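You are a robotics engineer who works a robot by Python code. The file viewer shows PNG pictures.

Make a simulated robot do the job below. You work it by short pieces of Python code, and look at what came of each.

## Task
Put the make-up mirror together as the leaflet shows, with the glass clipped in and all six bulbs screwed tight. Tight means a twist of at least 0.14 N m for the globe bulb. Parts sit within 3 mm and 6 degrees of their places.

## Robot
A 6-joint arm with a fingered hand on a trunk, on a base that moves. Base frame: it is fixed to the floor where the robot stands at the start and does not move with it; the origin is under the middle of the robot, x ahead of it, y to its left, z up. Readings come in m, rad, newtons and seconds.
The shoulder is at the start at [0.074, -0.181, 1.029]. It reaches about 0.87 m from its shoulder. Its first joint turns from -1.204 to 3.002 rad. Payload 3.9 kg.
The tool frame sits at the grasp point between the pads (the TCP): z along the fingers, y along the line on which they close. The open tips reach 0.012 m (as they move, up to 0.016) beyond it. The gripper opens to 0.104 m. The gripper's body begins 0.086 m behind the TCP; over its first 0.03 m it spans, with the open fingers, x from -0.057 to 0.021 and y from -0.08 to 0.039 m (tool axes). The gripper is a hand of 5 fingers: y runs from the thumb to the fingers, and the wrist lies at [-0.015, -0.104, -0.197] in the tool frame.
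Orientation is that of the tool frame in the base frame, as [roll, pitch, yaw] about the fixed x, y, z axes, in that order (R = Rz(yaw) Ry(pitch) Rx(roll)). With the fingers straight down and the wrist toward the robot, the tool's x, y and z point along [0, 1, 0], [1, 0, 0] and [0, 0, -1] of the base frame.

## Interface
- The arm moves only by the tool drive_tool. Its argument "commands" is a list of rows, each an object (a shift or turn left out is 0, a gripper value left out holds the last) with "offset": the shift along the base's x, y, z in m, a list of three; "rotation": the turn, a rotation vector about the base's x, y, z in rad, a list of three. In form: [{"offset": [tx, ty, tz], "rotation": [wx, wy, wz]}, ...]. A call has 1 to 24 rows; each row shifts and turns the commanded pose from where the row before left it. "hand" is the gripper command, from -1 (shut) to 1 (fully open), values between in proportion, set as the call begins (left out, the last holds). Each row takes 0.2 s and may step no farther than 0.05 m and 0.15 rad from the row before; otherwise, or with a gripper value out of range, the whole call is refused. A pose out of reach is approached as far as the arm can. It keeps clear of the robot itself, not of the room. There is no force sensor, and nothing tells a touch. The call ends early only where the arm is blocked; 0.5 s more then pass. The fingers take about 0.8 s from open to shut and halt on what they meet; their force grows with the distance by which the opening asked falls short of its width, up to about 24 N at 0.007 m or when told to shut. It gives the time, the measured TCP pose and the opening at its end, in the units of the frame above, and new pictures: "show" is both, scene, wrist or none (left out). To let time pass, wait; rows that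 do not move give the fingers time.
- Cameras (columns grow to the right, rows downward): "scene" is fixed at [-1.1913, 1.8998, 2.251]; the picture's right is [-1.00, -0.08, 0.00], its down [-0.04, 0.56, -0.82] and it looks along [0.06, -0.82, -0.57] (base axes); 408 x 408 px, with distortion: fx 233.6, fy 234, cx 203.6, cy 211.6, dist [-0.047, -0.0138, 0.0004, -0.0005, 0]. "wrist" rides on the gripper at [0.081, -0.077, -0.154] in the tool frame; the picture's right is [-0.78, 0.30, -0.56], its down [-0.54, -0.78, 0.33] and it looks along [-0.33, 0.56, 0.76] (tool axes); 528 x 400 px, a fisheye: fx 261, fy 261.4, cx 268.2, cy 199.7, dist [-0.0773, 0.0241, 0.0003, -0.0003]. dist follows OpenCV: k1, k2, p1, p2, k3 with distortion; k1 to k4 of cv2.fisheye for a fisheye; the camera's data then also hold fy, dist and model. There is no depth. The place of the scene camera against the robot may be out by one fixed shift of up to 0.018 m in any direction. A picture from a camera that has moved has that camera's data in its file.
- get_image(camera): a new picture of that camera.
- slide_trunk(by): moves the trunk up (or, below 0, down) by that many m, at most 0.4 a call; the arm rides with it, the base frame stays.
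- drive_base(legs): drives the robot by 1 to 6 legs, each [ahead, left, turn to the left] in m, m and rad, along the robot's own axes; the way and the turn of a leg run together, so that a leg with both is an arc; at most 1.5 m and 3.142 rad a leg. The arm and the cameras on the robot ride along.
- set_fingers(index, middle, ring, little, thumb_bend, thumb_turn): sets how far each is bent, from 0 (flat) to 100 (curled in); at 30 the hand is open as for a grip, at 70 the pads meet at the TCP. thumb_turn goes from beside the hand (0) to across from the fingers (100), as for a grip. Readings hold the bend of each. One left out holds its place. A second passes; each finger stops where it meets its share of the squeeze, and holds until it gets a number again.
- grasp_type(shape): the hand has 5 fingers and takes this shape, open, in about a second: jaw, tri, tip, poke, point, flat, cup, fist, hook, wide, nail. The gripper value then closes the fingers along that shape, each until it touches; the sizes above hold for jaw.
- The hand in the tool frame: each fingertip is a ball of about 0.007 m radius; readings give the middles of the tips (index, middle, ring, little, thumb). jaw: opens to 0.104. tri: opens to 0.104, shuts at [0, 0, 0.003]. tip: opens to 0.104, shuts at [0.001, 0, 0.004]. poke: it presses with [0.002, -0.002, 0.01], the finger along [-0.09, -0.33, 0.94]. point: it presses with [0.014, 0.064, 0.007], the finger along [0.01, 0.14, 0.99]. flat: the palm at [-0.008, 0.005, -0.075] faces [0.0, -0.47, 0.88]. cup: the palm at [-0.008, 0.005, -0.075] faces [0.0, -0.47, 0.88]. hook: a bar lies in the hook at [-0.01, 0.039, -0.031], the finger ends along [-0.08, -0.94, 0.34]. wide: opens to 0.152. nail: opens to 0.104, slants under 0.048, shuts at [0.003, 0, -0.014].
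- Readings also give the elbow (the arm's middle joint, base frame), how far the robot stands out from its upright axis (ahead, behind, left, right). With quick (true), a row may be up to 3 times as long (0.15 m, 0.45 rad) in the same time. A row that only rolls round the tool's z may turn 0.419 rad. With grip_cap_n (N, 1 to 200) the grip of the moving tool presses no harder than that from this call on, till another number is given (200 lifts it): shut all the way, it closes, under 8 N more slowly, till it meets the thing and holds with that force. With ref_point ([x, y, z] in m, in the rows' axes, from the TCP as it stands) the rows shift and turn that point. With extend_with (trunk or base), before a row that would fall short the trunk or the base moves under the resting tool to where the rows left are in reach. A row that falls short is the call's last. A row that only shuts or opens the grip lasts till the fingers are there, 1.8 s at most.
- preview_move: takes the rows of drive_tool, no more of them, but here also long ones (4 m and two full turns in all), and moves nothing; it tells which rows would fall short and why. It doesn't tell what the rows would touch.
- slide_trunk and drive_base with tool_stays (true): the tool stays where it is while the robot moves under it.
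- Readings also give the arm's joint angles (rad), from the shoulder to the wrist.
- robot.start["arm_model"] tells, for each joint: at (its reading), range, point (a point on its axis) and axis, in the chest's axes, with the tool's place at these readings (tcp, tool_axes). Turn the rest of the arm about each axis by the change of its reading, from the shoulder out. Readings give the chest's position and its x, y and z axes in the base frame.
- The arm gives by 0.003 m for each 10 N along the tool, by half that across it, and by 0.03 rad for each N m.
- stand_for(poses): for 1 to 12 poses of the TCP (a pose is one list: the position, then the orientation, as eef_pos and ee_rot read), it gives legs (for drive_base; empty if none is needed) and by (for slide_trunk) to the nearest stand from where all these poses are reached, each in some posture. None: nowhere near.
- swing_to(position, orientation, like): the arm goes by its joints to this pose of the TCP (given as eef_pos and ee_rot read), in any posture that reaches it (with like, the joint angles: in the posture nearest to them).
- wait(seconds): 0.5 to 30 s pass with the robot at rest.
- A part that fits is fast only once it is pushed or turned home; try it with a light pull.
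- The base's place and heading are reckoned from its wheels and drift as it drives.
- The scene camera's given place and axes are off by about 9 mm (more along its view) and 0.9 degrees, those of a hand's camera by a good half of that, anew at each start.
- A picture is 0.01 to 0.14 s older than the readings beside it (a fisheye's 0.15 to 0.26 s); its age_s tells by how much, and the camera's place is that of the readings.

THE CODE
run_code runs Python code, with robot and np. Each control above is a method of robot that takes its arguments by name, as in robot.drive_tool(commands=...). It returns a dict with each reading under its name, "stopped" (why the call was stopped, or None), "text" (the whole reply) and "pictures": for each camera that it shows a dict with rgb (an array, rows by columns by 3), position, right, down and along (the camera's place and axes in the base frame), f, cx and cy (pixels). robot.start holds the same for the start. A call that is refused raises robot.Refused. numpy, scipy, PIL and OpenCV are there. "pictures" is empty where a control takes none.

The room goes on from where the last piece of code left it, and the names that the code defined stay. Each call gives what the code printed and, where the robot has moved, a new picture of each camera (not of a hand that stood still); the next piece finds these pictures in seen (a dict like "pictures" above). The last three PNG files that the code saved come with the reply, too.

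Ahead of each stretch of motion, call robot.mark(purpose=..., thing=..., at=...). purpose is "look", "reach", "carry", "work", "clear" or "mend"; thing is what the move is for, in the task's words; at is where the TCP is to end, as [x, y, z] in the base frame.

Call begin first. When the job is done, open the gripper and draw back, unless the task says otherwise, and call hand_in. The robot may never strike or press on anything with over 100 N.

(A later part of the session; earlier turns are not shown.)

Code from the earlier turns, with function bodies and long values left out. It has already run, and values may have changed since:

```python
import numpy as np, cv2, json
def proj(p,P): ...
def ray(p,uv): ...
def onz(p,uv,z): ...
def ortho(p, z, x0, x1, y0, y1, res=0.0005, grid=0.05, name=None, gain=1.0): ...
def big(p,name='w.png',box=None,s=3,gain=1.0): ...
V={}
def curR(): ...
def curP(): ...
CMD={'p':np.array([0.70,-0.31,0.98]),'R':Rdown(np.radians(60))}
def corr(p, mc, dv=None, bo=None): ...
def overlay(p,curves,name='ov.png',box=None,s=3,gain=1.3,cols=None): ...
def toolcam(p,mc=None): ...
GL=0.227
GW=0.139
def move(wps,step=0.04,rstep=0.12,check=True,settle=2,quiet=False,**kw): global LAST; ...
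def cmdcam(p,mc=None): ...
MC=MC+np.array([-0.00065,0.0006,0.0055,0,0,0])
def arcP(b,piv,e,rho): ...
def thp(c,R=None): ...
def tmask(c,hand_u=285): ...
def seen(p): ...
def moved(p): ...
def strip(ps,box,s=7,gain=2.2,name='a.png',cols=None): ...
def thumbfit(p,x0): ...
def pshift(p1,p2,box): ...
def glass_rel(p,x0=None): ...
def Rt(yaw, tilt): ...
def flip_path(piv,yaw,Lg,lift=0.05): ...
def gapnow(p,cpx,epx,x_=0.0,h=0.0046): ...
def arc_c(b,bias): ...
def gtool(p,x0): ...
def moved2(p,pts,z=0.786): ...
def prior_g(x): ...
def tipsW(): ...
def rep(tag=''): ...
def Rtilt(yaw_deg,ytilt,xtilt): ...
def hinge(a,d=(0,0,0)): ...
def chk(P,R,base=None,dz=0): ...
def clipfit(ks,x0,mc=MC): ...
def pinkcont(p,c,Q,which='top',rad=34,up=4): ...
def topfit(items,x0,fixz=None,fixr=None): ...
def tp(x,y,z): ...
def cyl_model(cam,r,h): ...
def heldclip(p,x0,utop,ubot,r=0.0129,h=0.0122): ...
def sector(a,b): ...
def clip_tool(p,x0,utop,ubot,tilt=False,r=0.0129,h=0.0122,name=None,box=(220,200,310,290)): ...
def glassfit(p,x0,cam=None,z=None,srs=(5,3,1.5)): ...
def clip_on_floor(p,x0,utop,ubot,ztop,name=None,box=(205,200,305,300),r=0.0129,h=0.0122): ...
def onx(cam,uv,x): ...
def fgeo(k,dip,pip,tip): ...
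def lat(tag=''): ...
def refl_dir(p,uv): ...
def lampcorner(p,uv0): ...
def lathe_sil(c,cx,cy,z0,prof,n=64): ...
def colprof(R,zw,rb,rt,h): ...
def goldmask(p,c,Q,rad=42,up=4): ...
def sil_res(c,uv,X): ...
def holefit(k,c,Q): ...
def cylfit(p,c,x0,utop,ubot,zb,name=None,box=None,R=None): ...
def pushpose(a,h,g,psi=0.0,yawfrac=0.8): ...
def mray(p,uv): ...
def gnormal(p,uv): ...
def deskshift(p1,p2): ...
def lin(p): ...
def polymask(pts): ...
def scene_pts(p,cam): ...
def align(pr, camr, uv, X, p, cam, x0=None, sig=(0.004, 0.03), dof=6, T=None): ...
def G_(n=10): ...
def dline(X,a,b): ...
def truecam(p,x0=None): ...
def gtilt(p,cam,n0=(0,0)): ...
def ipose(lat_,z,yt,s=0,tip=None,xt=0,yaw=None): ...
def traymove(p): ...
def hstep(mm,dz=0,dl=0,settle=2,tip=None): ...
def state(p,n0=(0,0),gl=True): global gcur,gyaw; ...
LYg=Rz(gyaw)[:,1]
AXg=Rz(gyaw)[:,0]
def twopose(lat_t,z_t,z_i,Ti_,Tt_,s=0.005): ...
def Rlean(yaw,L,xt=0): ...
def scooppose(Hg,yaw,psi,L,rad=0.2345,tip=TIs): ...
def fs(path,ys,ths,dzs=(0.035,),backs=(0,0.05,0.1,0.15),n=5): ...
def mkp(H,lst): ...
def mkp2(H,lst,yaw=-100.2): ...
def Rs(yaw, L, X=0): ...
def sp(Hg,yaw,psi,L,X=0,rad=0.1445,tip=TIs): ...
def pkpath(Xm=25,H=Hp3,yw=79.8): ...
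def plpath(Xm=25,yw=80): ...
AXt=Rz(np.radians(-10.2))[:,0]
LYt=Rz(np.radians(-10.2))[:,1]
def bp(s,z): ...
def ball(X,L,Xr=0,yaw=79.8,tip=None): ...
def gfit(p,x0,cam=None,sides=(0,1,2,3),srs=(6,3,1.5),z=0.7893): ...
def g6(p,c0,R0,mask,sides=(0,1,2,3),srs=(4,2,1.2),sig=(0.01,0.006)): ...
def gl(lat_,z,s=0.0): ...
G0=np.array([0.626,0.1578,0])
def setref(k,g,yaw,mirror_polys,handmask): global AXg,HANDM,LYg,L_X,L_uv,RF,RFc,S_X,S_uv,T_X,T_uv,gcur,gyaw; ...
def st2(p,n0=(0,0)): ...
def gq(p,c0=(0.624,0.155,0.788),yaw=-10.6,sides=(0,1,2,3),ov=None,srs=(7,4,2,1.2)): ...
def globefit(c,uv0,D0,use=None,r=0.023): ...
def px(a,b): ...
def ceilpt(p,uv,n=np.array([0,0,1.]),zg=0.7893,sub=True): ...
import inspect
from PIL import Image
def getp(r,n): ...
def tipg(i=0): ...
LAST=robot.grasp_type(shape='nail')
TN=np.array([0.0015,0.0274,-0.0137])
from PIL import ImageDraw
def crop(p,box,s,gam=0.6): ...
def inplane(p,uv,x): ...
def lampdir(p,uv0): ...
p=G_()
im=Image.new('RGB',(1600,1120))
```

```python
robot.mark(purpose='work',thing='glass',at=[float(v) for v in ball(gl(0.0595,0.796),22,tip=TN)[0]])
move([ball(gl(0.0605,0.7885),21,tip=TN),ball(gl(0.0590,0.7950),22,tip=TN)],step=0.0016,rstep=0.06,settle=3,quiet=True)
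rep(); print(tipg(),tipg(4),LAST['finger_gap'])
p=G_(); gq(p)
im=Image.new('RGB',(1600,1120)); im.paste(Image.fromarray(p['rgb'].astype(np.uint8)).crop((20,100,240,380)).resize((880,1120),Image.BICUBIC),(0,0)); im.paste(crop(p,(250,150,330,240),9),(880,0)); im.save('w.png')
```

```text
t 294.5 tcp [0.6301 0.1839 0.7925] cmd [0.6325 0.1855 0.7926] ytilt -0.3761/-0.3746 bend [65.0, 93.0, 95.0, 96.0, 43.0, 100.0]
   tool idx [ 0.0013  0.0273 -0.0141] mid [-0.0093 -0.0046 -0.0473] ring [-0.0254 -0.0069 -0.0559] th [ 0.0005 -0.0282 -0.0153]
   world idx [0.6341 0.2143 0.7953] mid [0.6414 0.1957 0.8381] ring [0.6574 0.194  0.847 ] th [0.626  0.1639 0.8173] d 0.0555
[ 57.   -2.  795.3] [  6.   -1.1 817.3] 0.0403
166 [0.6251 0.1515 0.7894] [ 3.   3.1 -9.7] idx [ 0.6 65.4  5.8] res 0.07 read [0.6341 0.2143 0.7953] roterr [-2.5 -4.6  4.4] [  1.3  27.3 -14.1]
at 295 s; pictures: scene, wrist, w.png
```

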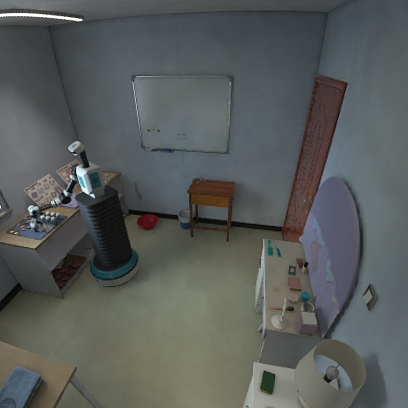

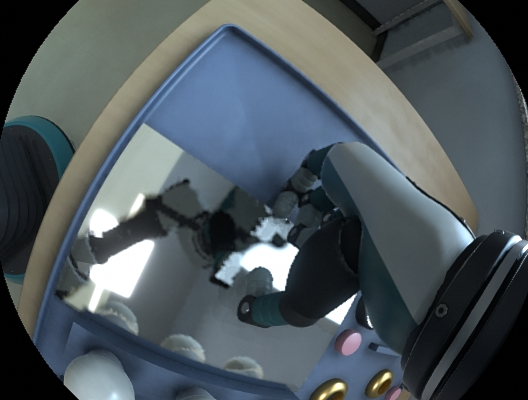

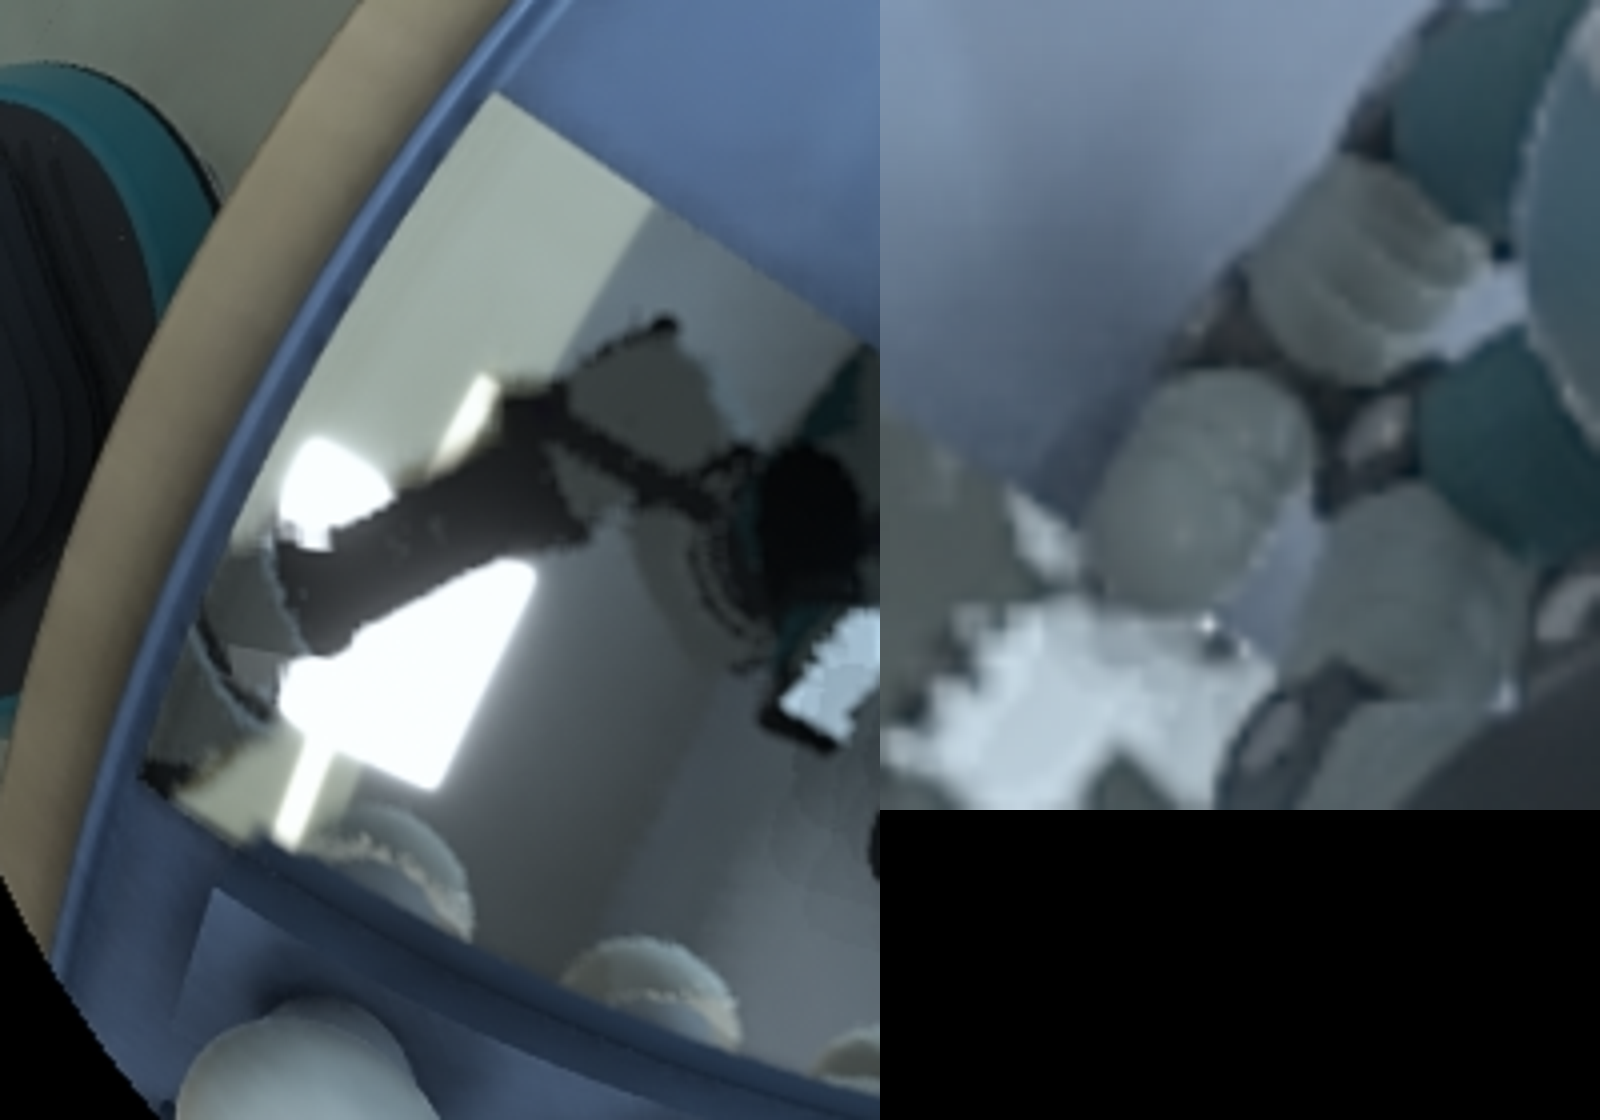

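```python
def crop2(p,box,s,lo=20,hi=140):
    a=np.clip((p['rgb']-lo)/(hi-lo),0,1)
    return Image.fromarray((a*255).astype(np.uint8)).crop(box).resize(((box[2]-box[0])*s,(box[3]-box[1])*s),Image.LANCZOS)
box=(264,186,304,226)
im=Image.new('RGB',(1600,1600))
for i,k in enumerate((163,22,30,165)): im.paste(crop2(V[k],box,20),(800*(i%2),800*(i//2)))
im.save('w.png')
```

```text
at 295 s; pictures: w.png
```

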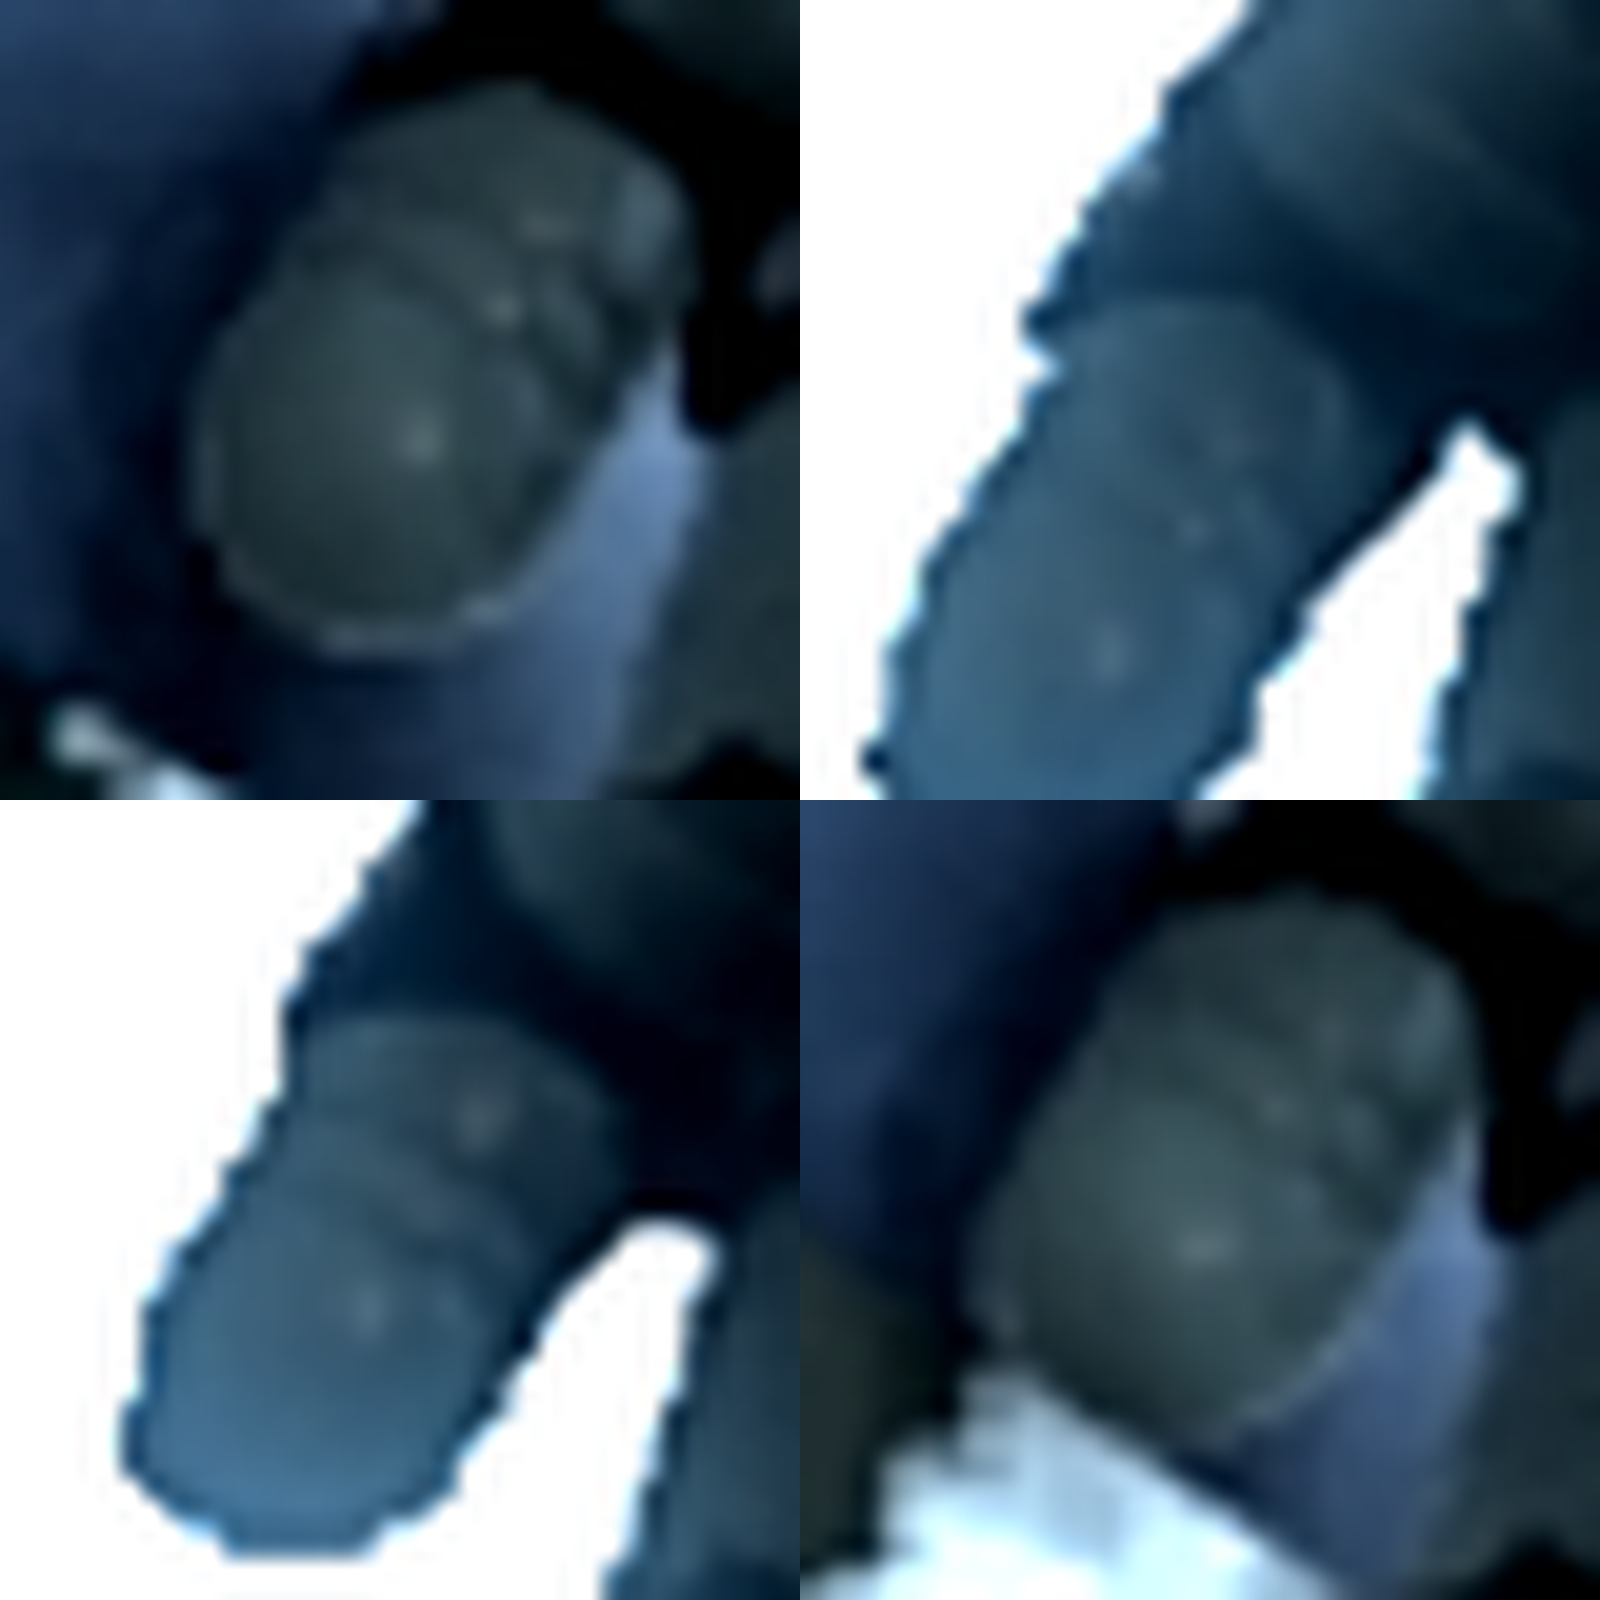

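```python
import dis
print(GW,GL)
box=(250,185,310,235)
ks=[156,158,159,160,161,163,164,165,166]
im=Image.new('RGB',(3*540,3*450))
for i,k in enumerate(ks):
    t=crop(V[k],box,9,gam=0.55); d=ImageDraw.Draw(t)
    c=toolcam(V[k]); tp=np.array(V[k]['tips'])[0]
    uv=np.array(proj(c,tp)).reshape(-1)[:2]
    u=(uv[0]+0.5-box[0])*9; v=(uv[1]+0.5-box[1])*9
    rr=0.007/np.linalg.norm(tp-np.array(c['position']))*261*9
    d.ellipse([u-rr,v-rr,u+rr,v+rr],outline=(255,0,0)); d.text((5,5),str(k))
    im.paste(t,(540*(i%3),450*(i//3)))
im.save('w.png')
```

```text
0.139 0.227
at 295 s; pictures: w.png
```

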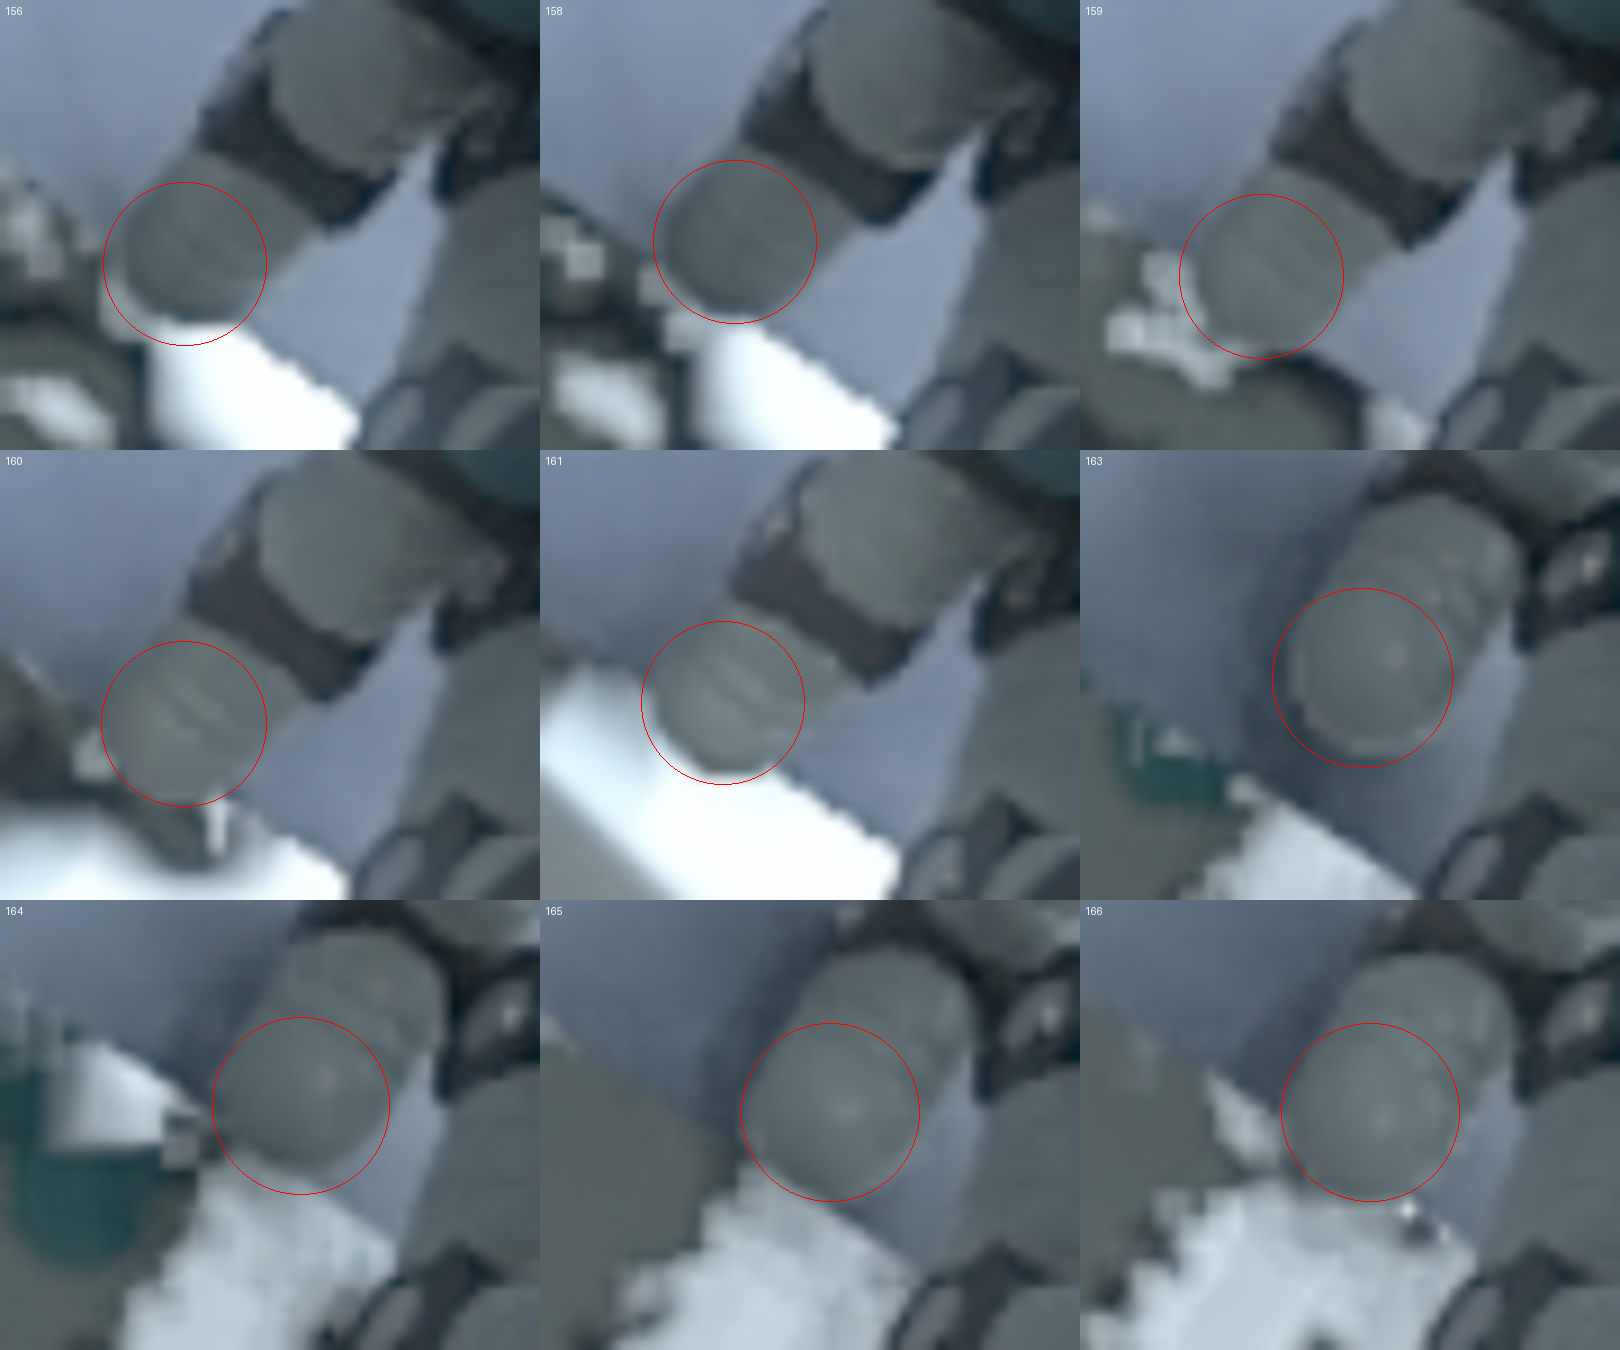

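```python
ks=[113,138,140,149]
lst=[k for k in sorted(V) if 'tips' in V[k] and abs(np.array(V[k]['tips'])[4][1]+0.06)<0.004]
print(lst)
ks=[113,138,140,lst[0],lst[len(lst)//2],lst[-1]]
im=Image.new('RGB',(3*560,2*560))
for i,k in enumerate(ks):
    c=toolcam(V[k]); tp=np.array(V[k]['tips'])[4]
    uv=np.array(proj(c,tp)).reshape(-1)[:2]
    box=(int(uv[0])-25,int(uv[1])-35,int(uv[0])+45,int(uv[1])+35)
    t=crop(V[k],box,8,gam=0.55); d=ImageDraw.Draw(t)
    u=(uv[0]+0.5-box[0])*8; v=(uv[1]+0.5-box[1])*8
    rr=0.0076/np.linalg.norm(tp-np.array(c['position']))*261*8
    d.ellipse([u-2,v-2,u+2,v+2],outline=(255,0,0)); d.text((5,5),str(k)+str(box))
    for ax,col in [((0.01,0,0),(255,0,0)),((0,-0.01,0),(0,255,0)),((0,0,0.01),(0,0,255))]:
        w_=np.array(proj(c,tp+np.array(ax))).reshape(-1)[:2]
        d.line([u,v,(w_[0]+0.5-box[0])*8,(w_[1]+0.5-box[1])*8],fill=col)
    im.paste(t,(560*(i%3),560*(i//3))); print(k,np.round(tp*1000,1))
im.save('w.png')
```

```text
[1, 2, 3, 4, 56, 57, 65]
113 [ -2.7 -78.6  -7.6]
138 [ -0.4 -71.7  -3.9]
140 [ -0.5 -78.2  -6.7]
1 [  0.3 -58.5   2.1]
4 [  0.3 -58.5   2.1]
65 [ -0.8 -60.    1.1]
at 295 s; pictures: w.png
```

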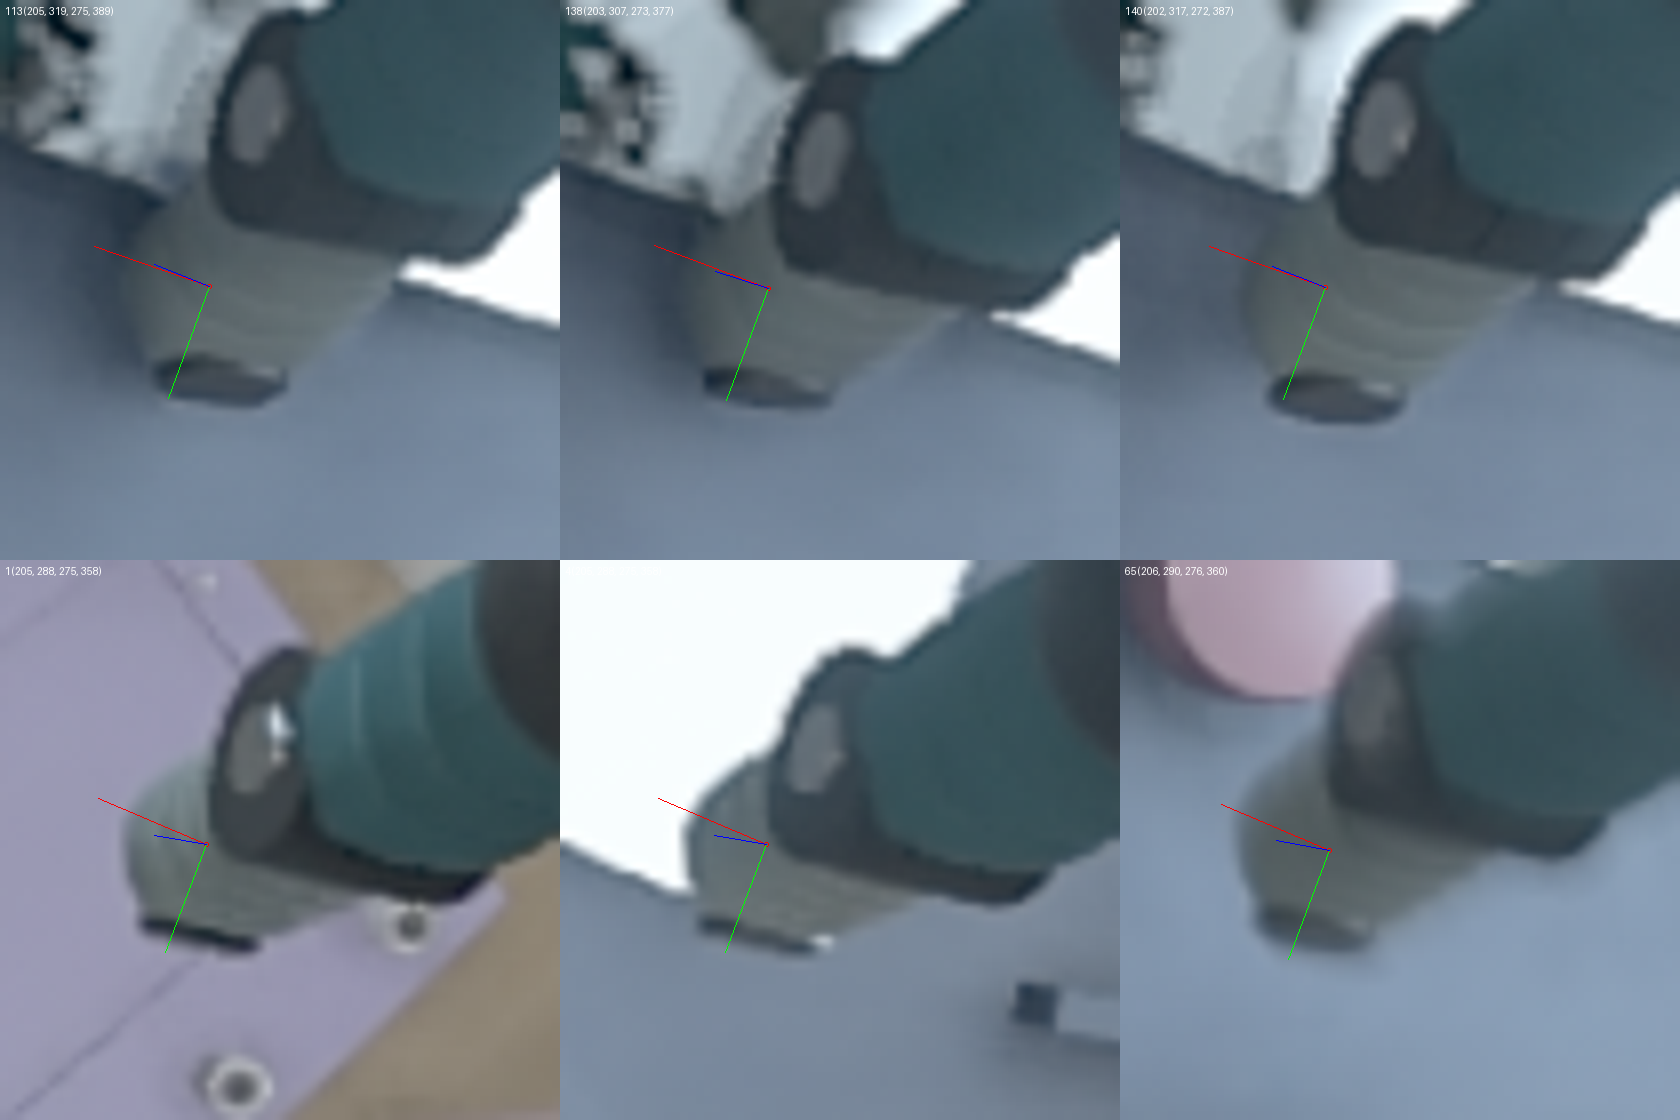

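```python
import dis,io,contextlib
b=io.StringIO()
with contextlib.redirect_stdout(b): dis.dis(gq)
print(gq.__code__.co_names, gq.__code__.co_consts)
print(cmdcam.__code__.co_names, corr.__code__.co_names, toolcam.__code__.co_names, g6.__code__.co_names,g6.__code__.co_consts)
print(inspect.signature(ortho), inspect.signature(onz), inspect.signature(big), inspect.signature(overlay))
print(G0,AXg,LYg,AXt,LYt,gl(1,0)-gl(0,0),MC)
p=V[166]
c=corr(p,MC)
for uv in [(250+ (1080-1080)/9,185+(990-900)/9),(250+(1475-1080)/9,185+(1255-900)/9),(144,124)]:
    for z in (0.7859,0.7893):
        X=np.array(onz(c,np.array(uv)-0.5,z)).reshape(-1); print(uv,z,np.round(X,4),round((X-gl(0,0))@(gl(1,0)-gl(0,0))*1000,1))
```

```text
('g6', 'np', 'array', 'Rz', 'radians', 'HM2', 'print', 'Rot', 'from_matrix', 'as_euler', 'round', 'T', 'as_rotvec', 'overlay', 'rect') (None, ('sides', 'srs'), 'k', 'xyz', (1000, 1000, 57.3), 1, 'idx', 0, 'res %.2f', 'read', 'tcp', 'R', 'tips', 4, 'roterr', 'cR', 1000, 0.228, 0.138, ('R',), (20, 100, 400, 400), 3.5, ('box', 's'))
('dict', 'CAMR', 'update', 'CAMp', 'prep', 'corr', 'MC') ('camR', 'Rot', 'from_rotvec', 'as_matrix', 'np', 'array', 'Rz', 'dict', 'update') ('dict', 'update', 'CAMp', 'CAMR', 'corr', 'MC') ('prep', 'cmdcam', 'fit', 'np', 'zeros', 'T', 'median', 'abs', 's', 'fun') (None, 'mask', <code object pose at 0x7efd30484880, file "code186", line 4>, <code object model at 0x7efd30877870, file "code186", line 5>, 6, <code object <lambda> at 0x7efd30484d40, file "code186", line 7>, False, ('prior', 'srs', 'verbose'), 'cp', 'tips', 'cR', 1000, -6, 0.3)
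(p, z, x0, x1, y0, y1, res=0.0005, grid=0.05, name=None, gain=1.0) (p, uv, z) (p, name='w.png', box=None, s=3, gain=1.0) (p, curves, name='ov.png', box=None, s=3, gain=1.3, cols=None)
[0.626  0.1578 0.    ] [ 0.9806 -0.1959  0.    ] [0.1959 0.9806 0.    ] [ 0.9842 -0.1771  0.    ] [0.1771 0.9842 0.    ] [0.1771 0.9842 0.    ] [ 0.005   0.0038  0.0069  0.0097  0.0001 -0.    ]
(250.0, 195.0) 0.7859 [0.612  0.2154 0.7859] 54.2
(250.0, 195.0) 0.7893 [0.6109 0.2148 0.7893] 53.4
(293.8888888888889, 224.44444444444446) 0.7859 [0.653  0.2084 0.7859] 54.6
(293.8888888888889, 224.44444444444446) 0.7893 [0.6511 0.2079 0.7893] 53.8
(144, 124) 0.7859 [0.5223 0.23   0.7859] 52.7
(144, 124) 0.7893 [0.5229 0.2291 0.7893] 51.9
at 295 s; pictures: none, as the robot has not moved
```

```python
def latz(X):
    X=np.array(X).reshape(-1); d=X-gl(0,0); return np.round([d@LYt*1000,d@AXt*1000],1)
ims=[]
for k in [161,163,164,165,166]:
    c=corr(V[k],MC)
    o=ortho(c,0.7865,0.48,0.80,0.04,0.37,res=0.0005,grid=0.02,name='o%d.png'%k)
for k,uv in [(161,(145,132)),(163,(135,130.5)),(164,(144.5,120)),(165,(140.5,124)),(166,(143.7,123.2))]:
    c=corr(V[k],MC)
    print(k,latz(onz(c,np.array(uv)-0.5,0.7865)),latz(onz(c,np.array(uv)-0.5,0.7893)), 'tip',latz(V[k]['tcp']+V[k]['R']@np.array(V[k]['tips'])[0]), 'tcp-cp',np.round((V[k]['tcp']-V[k]['cp'])*1000,1))
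```

```text
161 [  66.3 -114.2] [  66.3 -113.6] tip [68.4 -0.5] tcp-cp [-0.5  3.8  4.7]
163 [  66.6 -116. ] [  65.3 -115.2] tip [79.8 -1.5] tcp-cp [-0.6  2.9  3.5]
164 [  67.3 -115.5] [  65.8 -114.7] tip [70.  -0.9] tcp-cp [-0.8  5.2  6.5]
165 [  61.3 -115.7] [  60.4 -115. ] tip [67.5 -0.8] tcp-cp [0.1 6.2 6. ]
166 [  52.9 -115.3] [  52.3 -114.6] tip [57. -2.] tcp-cp [-2.4 -1.6 -0.1]
at 295 s; pictures: o164.png, o165.png, o166.png
```

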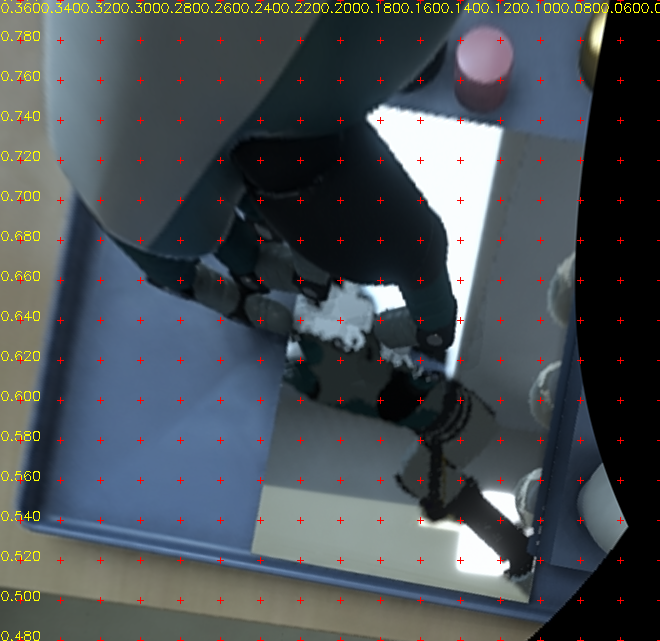

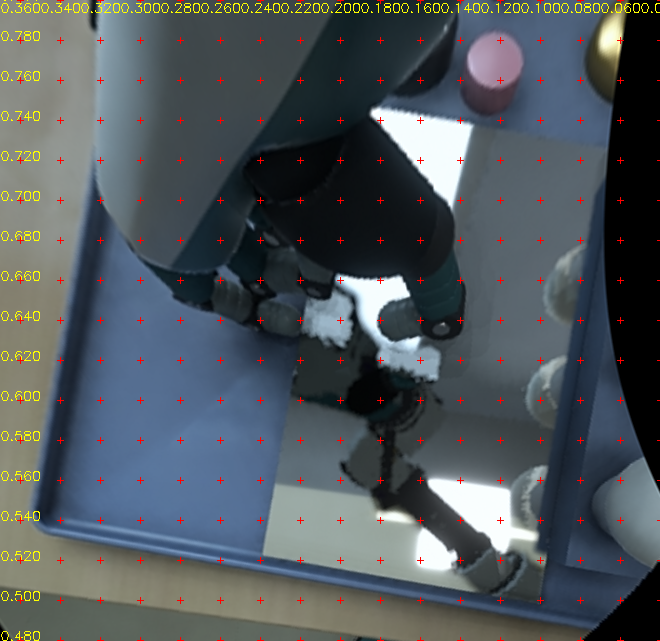

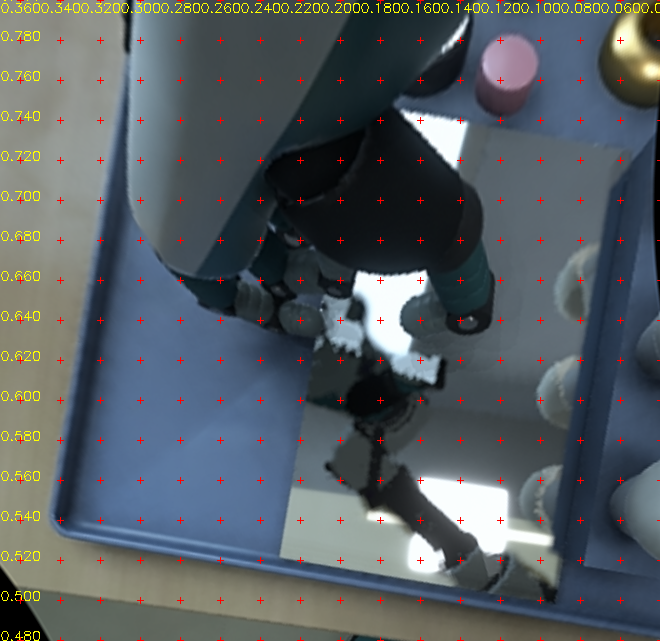

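```python
EDGE=0.0538
c=corr(V[166],MC)
R=Rs(79.8,-7.5)
Pq=gl(EDGE+0.088,0.822)
print(chk(Pq,R),chk(gl(EDGE+0.088,0.785),R))
robot.mark(purpose='mend',thing='glass',at=[float(v) for v in Pq])
move([(CMD['p']+np.array([0,0.004,0.015]),CMD['R']),(Pq,R)],step=0.03,rstep=0.14,settle=0,quiet=True)
LAST=robot.grasp_type(shape='tri'); rep()
LAST=robot.set_fingers(index=50,middle=50,thumb_bend=86,thumb_turn=100); rep(); print(LAST['fingertips'])
```

```text
(np.float64(0.52), array([ 0.52,  0.29,  0.  ,  1.06,  0.75, -0.97, -0.74])) (np.float64(0.38), array([ 0.57,  0.28,  0.  ,  0.88,  0.8 , -0.87, -0.86]))
 t 297.0 tcp [0.6496 0.2957 0.8229] cmd [0.6511 0.2974 0.822 ] ytilt 0.1282/0.1305 bend [31.0, 33.0, 95.0, 96.0, 17.0, 96.0]
   tool idx [0.0077 0.057  0.0044] mid [-0.0102  0.0563  0.0046] ring [-0.0254 -0.0069 -0.0559] th [ 0.0015 -0.059   0.0021]
   world idx [0.6522 0.3533 0.8258] mid [0.6697 0.3494 0.8256] ring [0.672  0.2774 0.8775] th [0.6377 0.2387 0.8132] d 0.1162
 t 298.3 tcp [0.6495 0.2958 0.8228] cmd [0.6511 0.2974 0.822 ] ytilt 0.1282/0.1305 bend [41.0, 50.0, 95.0, 96.0, 84.0, 100.0]
   tool idx [0.007  0.0433 0.0062] mid [-0.0117  0.0338  0.004 ] ring [-0.0254 -0.0069 -0.0559] th [ 0.0056  0.0169 -0.0083]
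   world idx [0.6504 0.3401 0.8222] mid [0.6671 0.3272 0.8232] ring [0.6719 0.2775 0.8774] th [0.6468 0.3122 0.8332] d 0.0302
[[0.007, 0.0433, 0.0062], [-0.0117, 0.0338, 0.004], [-0.0254, -0.0069, -0.0559], [-0.0371, -0.0081, -0.0616], [0.0056, 0.0169, -0.0083]]
at 298 s; pictures: scene, wrist
```

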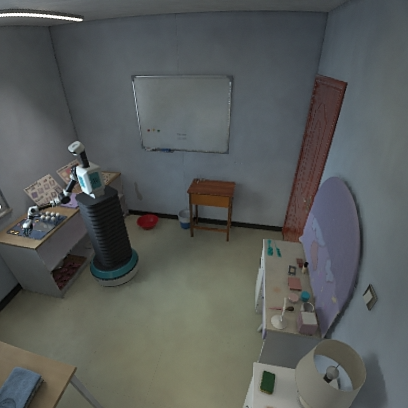

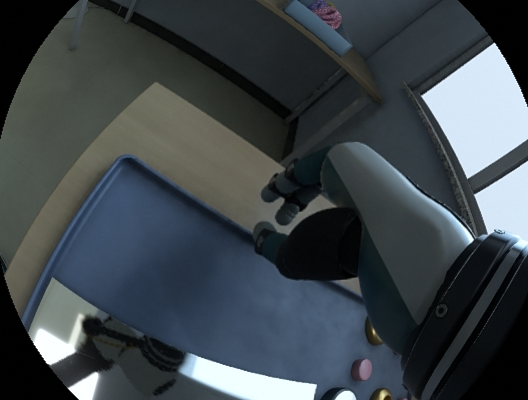

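```python
LAST=robot.set_fingers(index=66,middle=66,thumb_bend=4,thumb_turn=100); rep(); print(LAST['fingertips'], LAST['text'][-600:])
p=G_()
o=ortho(corr(p,MC),0.7852,0.48,0.80,0.17,0.39,res=0.00033,grid=0.02,name='o.png')
```

```text
t 299.5 tcp [0.6496 0.2957 0.8228] cmd [0.6511 0.2974 0.822 ] ytilt 0.1282/0.1305 bend [66.0, 66.0, 95.0, 96.0, 11.0, 96.0]
   tool idx [0.0061 0.0121 0.0036] mid [-0.0115  0.012   0.0041] ring [-0.0254 -0.0069 -0.0559] th [ 0.0019 -0.0742 -0.0045]
   world idx [0.6458 0.3091 0.8208] mid [0.6631 0.3059 0.8203] ring [0.672  0.2774 0.8774] th [0.6345 0.2231 0.8177] d 0.0868
[[0.0061, 0.0121, 0.0036], [-0.0115, 0.012, 0.0041], [-0.0254, -0.0069, -0.0559], [-0.0371, -0.0081, -0.0616], [0.0019, -0.0742, -0.0045]] .002, 2.962]
finger_gap: 0.0719
shape: fingers
bend: [66.0, 66.0, 95.0, 96.0, 11.0, 96.0]
fingertips: [[0.0061, 0.0121, 0.0036], [-0.0115, 0.012, 0.0041], [-0.0254, -0.0069, -0.0559], [-0.0371, -0.0081, -0.0616], [0.0019, -0.0742, -0.0045]]
joint angles: [0.499, 0.293, 0.0, 1.098, 0.73, -0.976, -0.716]
elbow: [0.3858, -0.0126, 1.0516]
trunk travel left (down, up): [-0.419, 0.038]
robot x, y, heading: [0.0485, -0.0031, 0.951]
stands out: [0.645, 0.32, 0.291, 0.434]
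chest position: [0.0374, -0.0285, 1.3169]
chest axes: [[0.5833, 0.8122, -0.0059], [-0.8122, 0.5834, 0.0028], [0.0058, 0.0032, 1.0]]
at 300 s; pictures: scene, wrist, o.png
```

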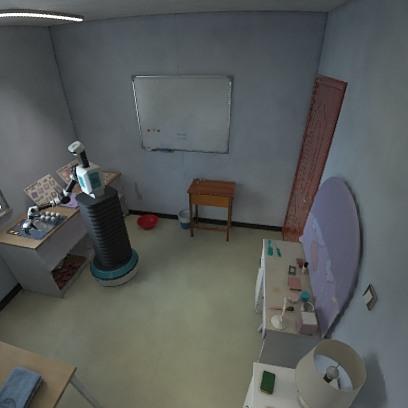

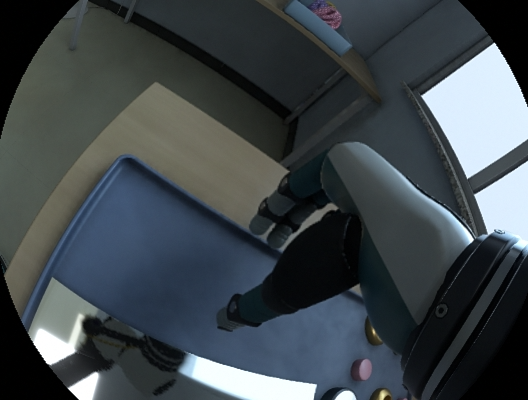

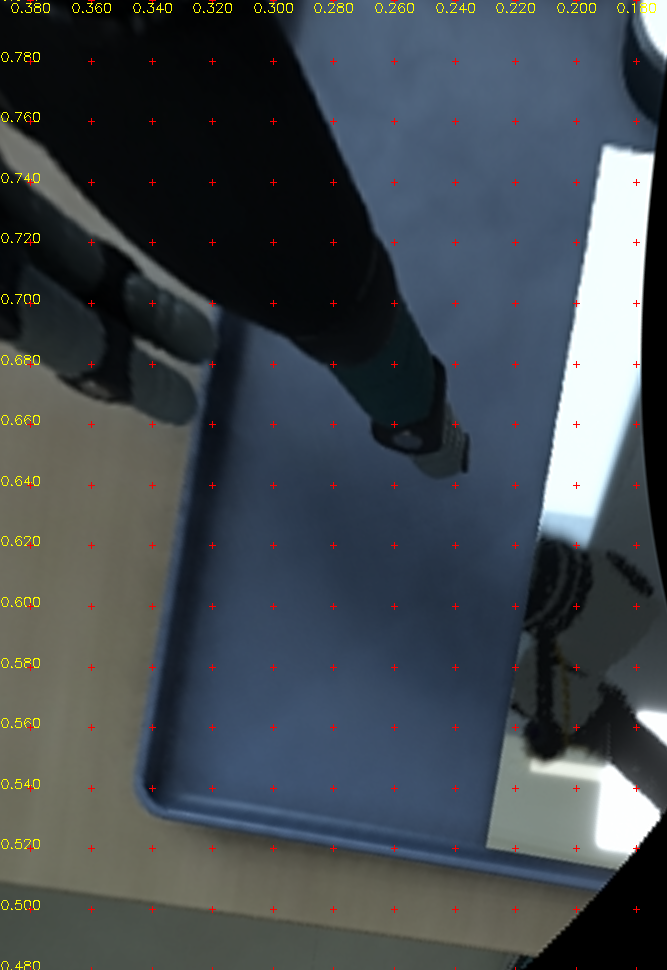

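```python
THs=np.array([0.0015,-0.0745,-0.0047])
def allg():
    T=tipsW(); return [np.round(np.r_[latz(T[i]),T[i][2]*1000],1) for i in (4,0,1)]
def lean_(): return round(float(np.degrees(np.arcsin(-curR()[2,1]))),2)
def st(tag=''):
    print(tag,'t %.1f'%LAST['time'],'th/idx/mid',*allg(),'lean',lean_(),round(float(np.degrees(np.arcsin(-CMD['R'][2,1]))),2),'err',np.round((curP()-CMD['p'])*1000,1),'bend',LAST['bend'],'tool y',np.round(np.array(LAST['fingertips'])[[4,0,1],1]*1000,1))
Pq=ball(gl(0.0660,0.7875),-6.5,tip=THs)
robot.mark(purpose='reach',thing='glass',at=[float(v) for v in Pq[0]])
move([ball(gl(0.0660,0.797),-6.5,tip=THs)+(0.015,),Pq+(0.005,)],settle=2,quiet=True); st()
p=G_()
crop(p,(170,170,330,370),6,gam=0.55).save('w.png')
```

```text
t 301.2 th/idx/mid [ 58.2   2.  793.7] [150.3  -6.  791.6] [149.7  12.8 793. ] lean -7.02 -6.5 err [-0.9 -3.2  4.2] bend [65.0, 66.0, 95.0, 96.0, 0.0, 98.0] tool y [-78.7  12.4  12. ]
at 301 s; pictures: scene, wrist, w.png
```

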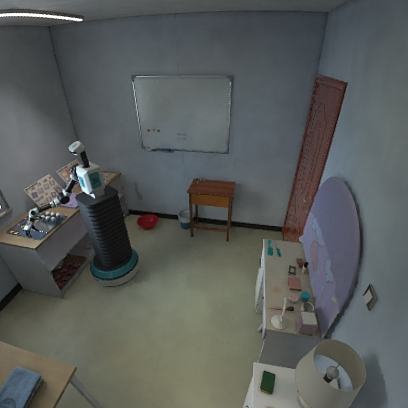

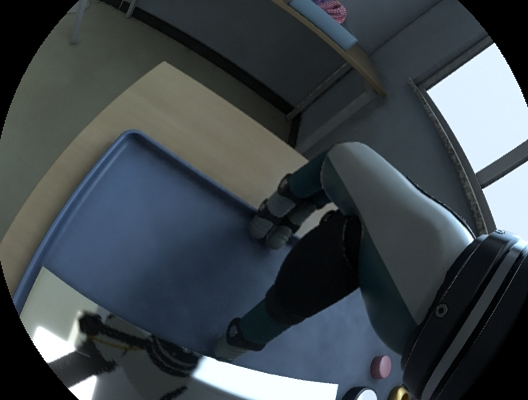

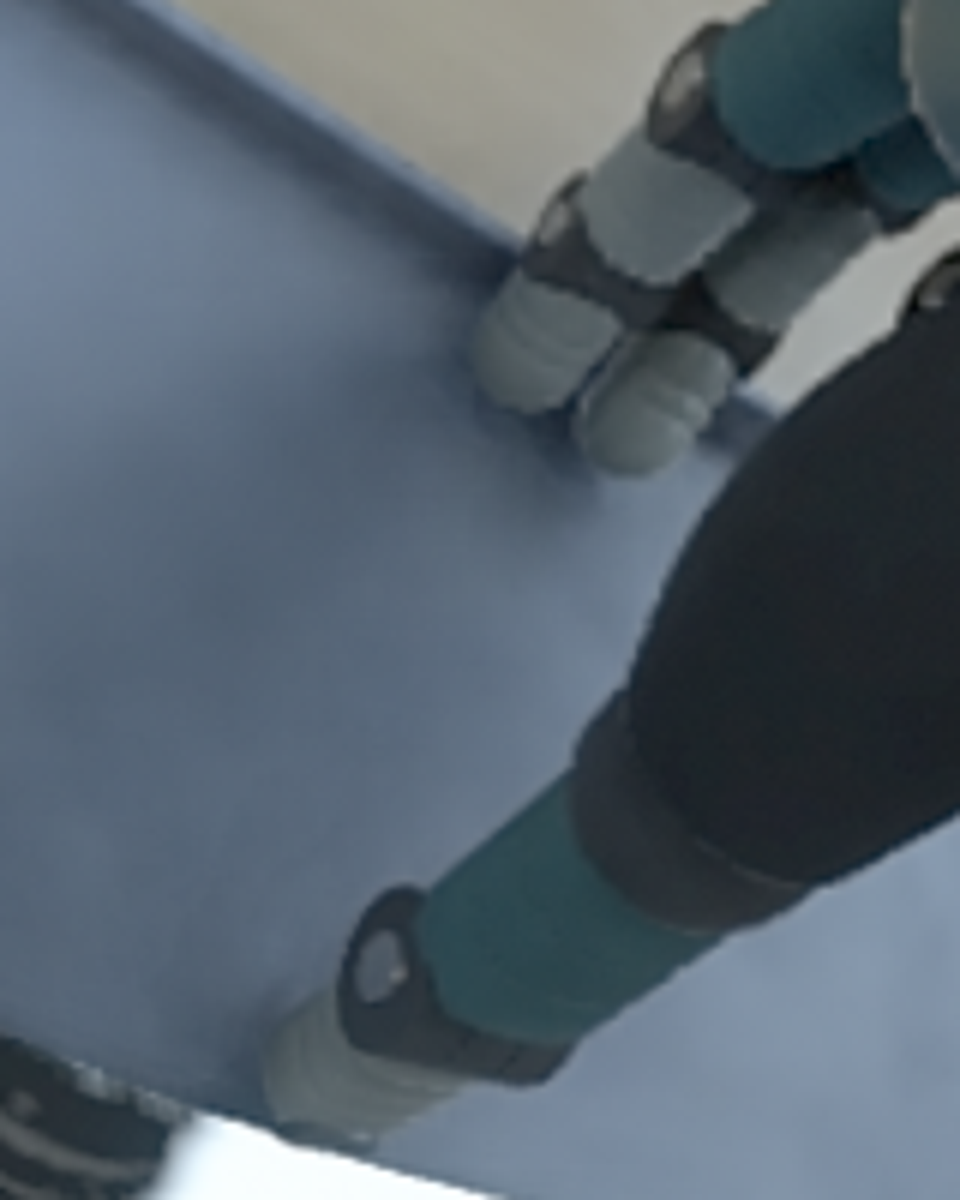

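```python
THs=np.array([0.0005,-0.0785,-0.0075])
move([ball(gl(0.0657,0.7965),-8.0,tip=THs)],step=0.01,settle=0,quiet=True)
LAST=robot.set_fingers(index=69,middle=69); st('up')
move([ball(gl(0.0660,0.7865),-8.5,tip=THs)],step=0.004,settle=2,quiet=True); st('down')
p=G_()
crop(p,(170,170,330,370),6,gam=0.55).save('w.png')
```

```text
up t 302.9 th/idx/mid [ 66.5  -1.3 796.3] [152.6  -7.4 796.5] [150.9  10.7 797.2] lean -7.83 -8.0 err [-1.8 -0.1 -0.4] bend [69.0, 70.0, 95.0, 96.0, 0.0, 99.0] tool y [-77.3   8.    6.5]
down t 304.4 th/idx/mid [ 72.4   6.  790.3] [153.   -8.1 792.5] [149.6  10.1 793.2] lean -8.0 -8.5 err [-2.4  0.1  4.9] bend [70.0, 71.0, 95.0, 96.0, 0.0, 100.0] tool y [-72.    8.    4.8]
at 304 s; pictures: scene, wrist, w.png
```

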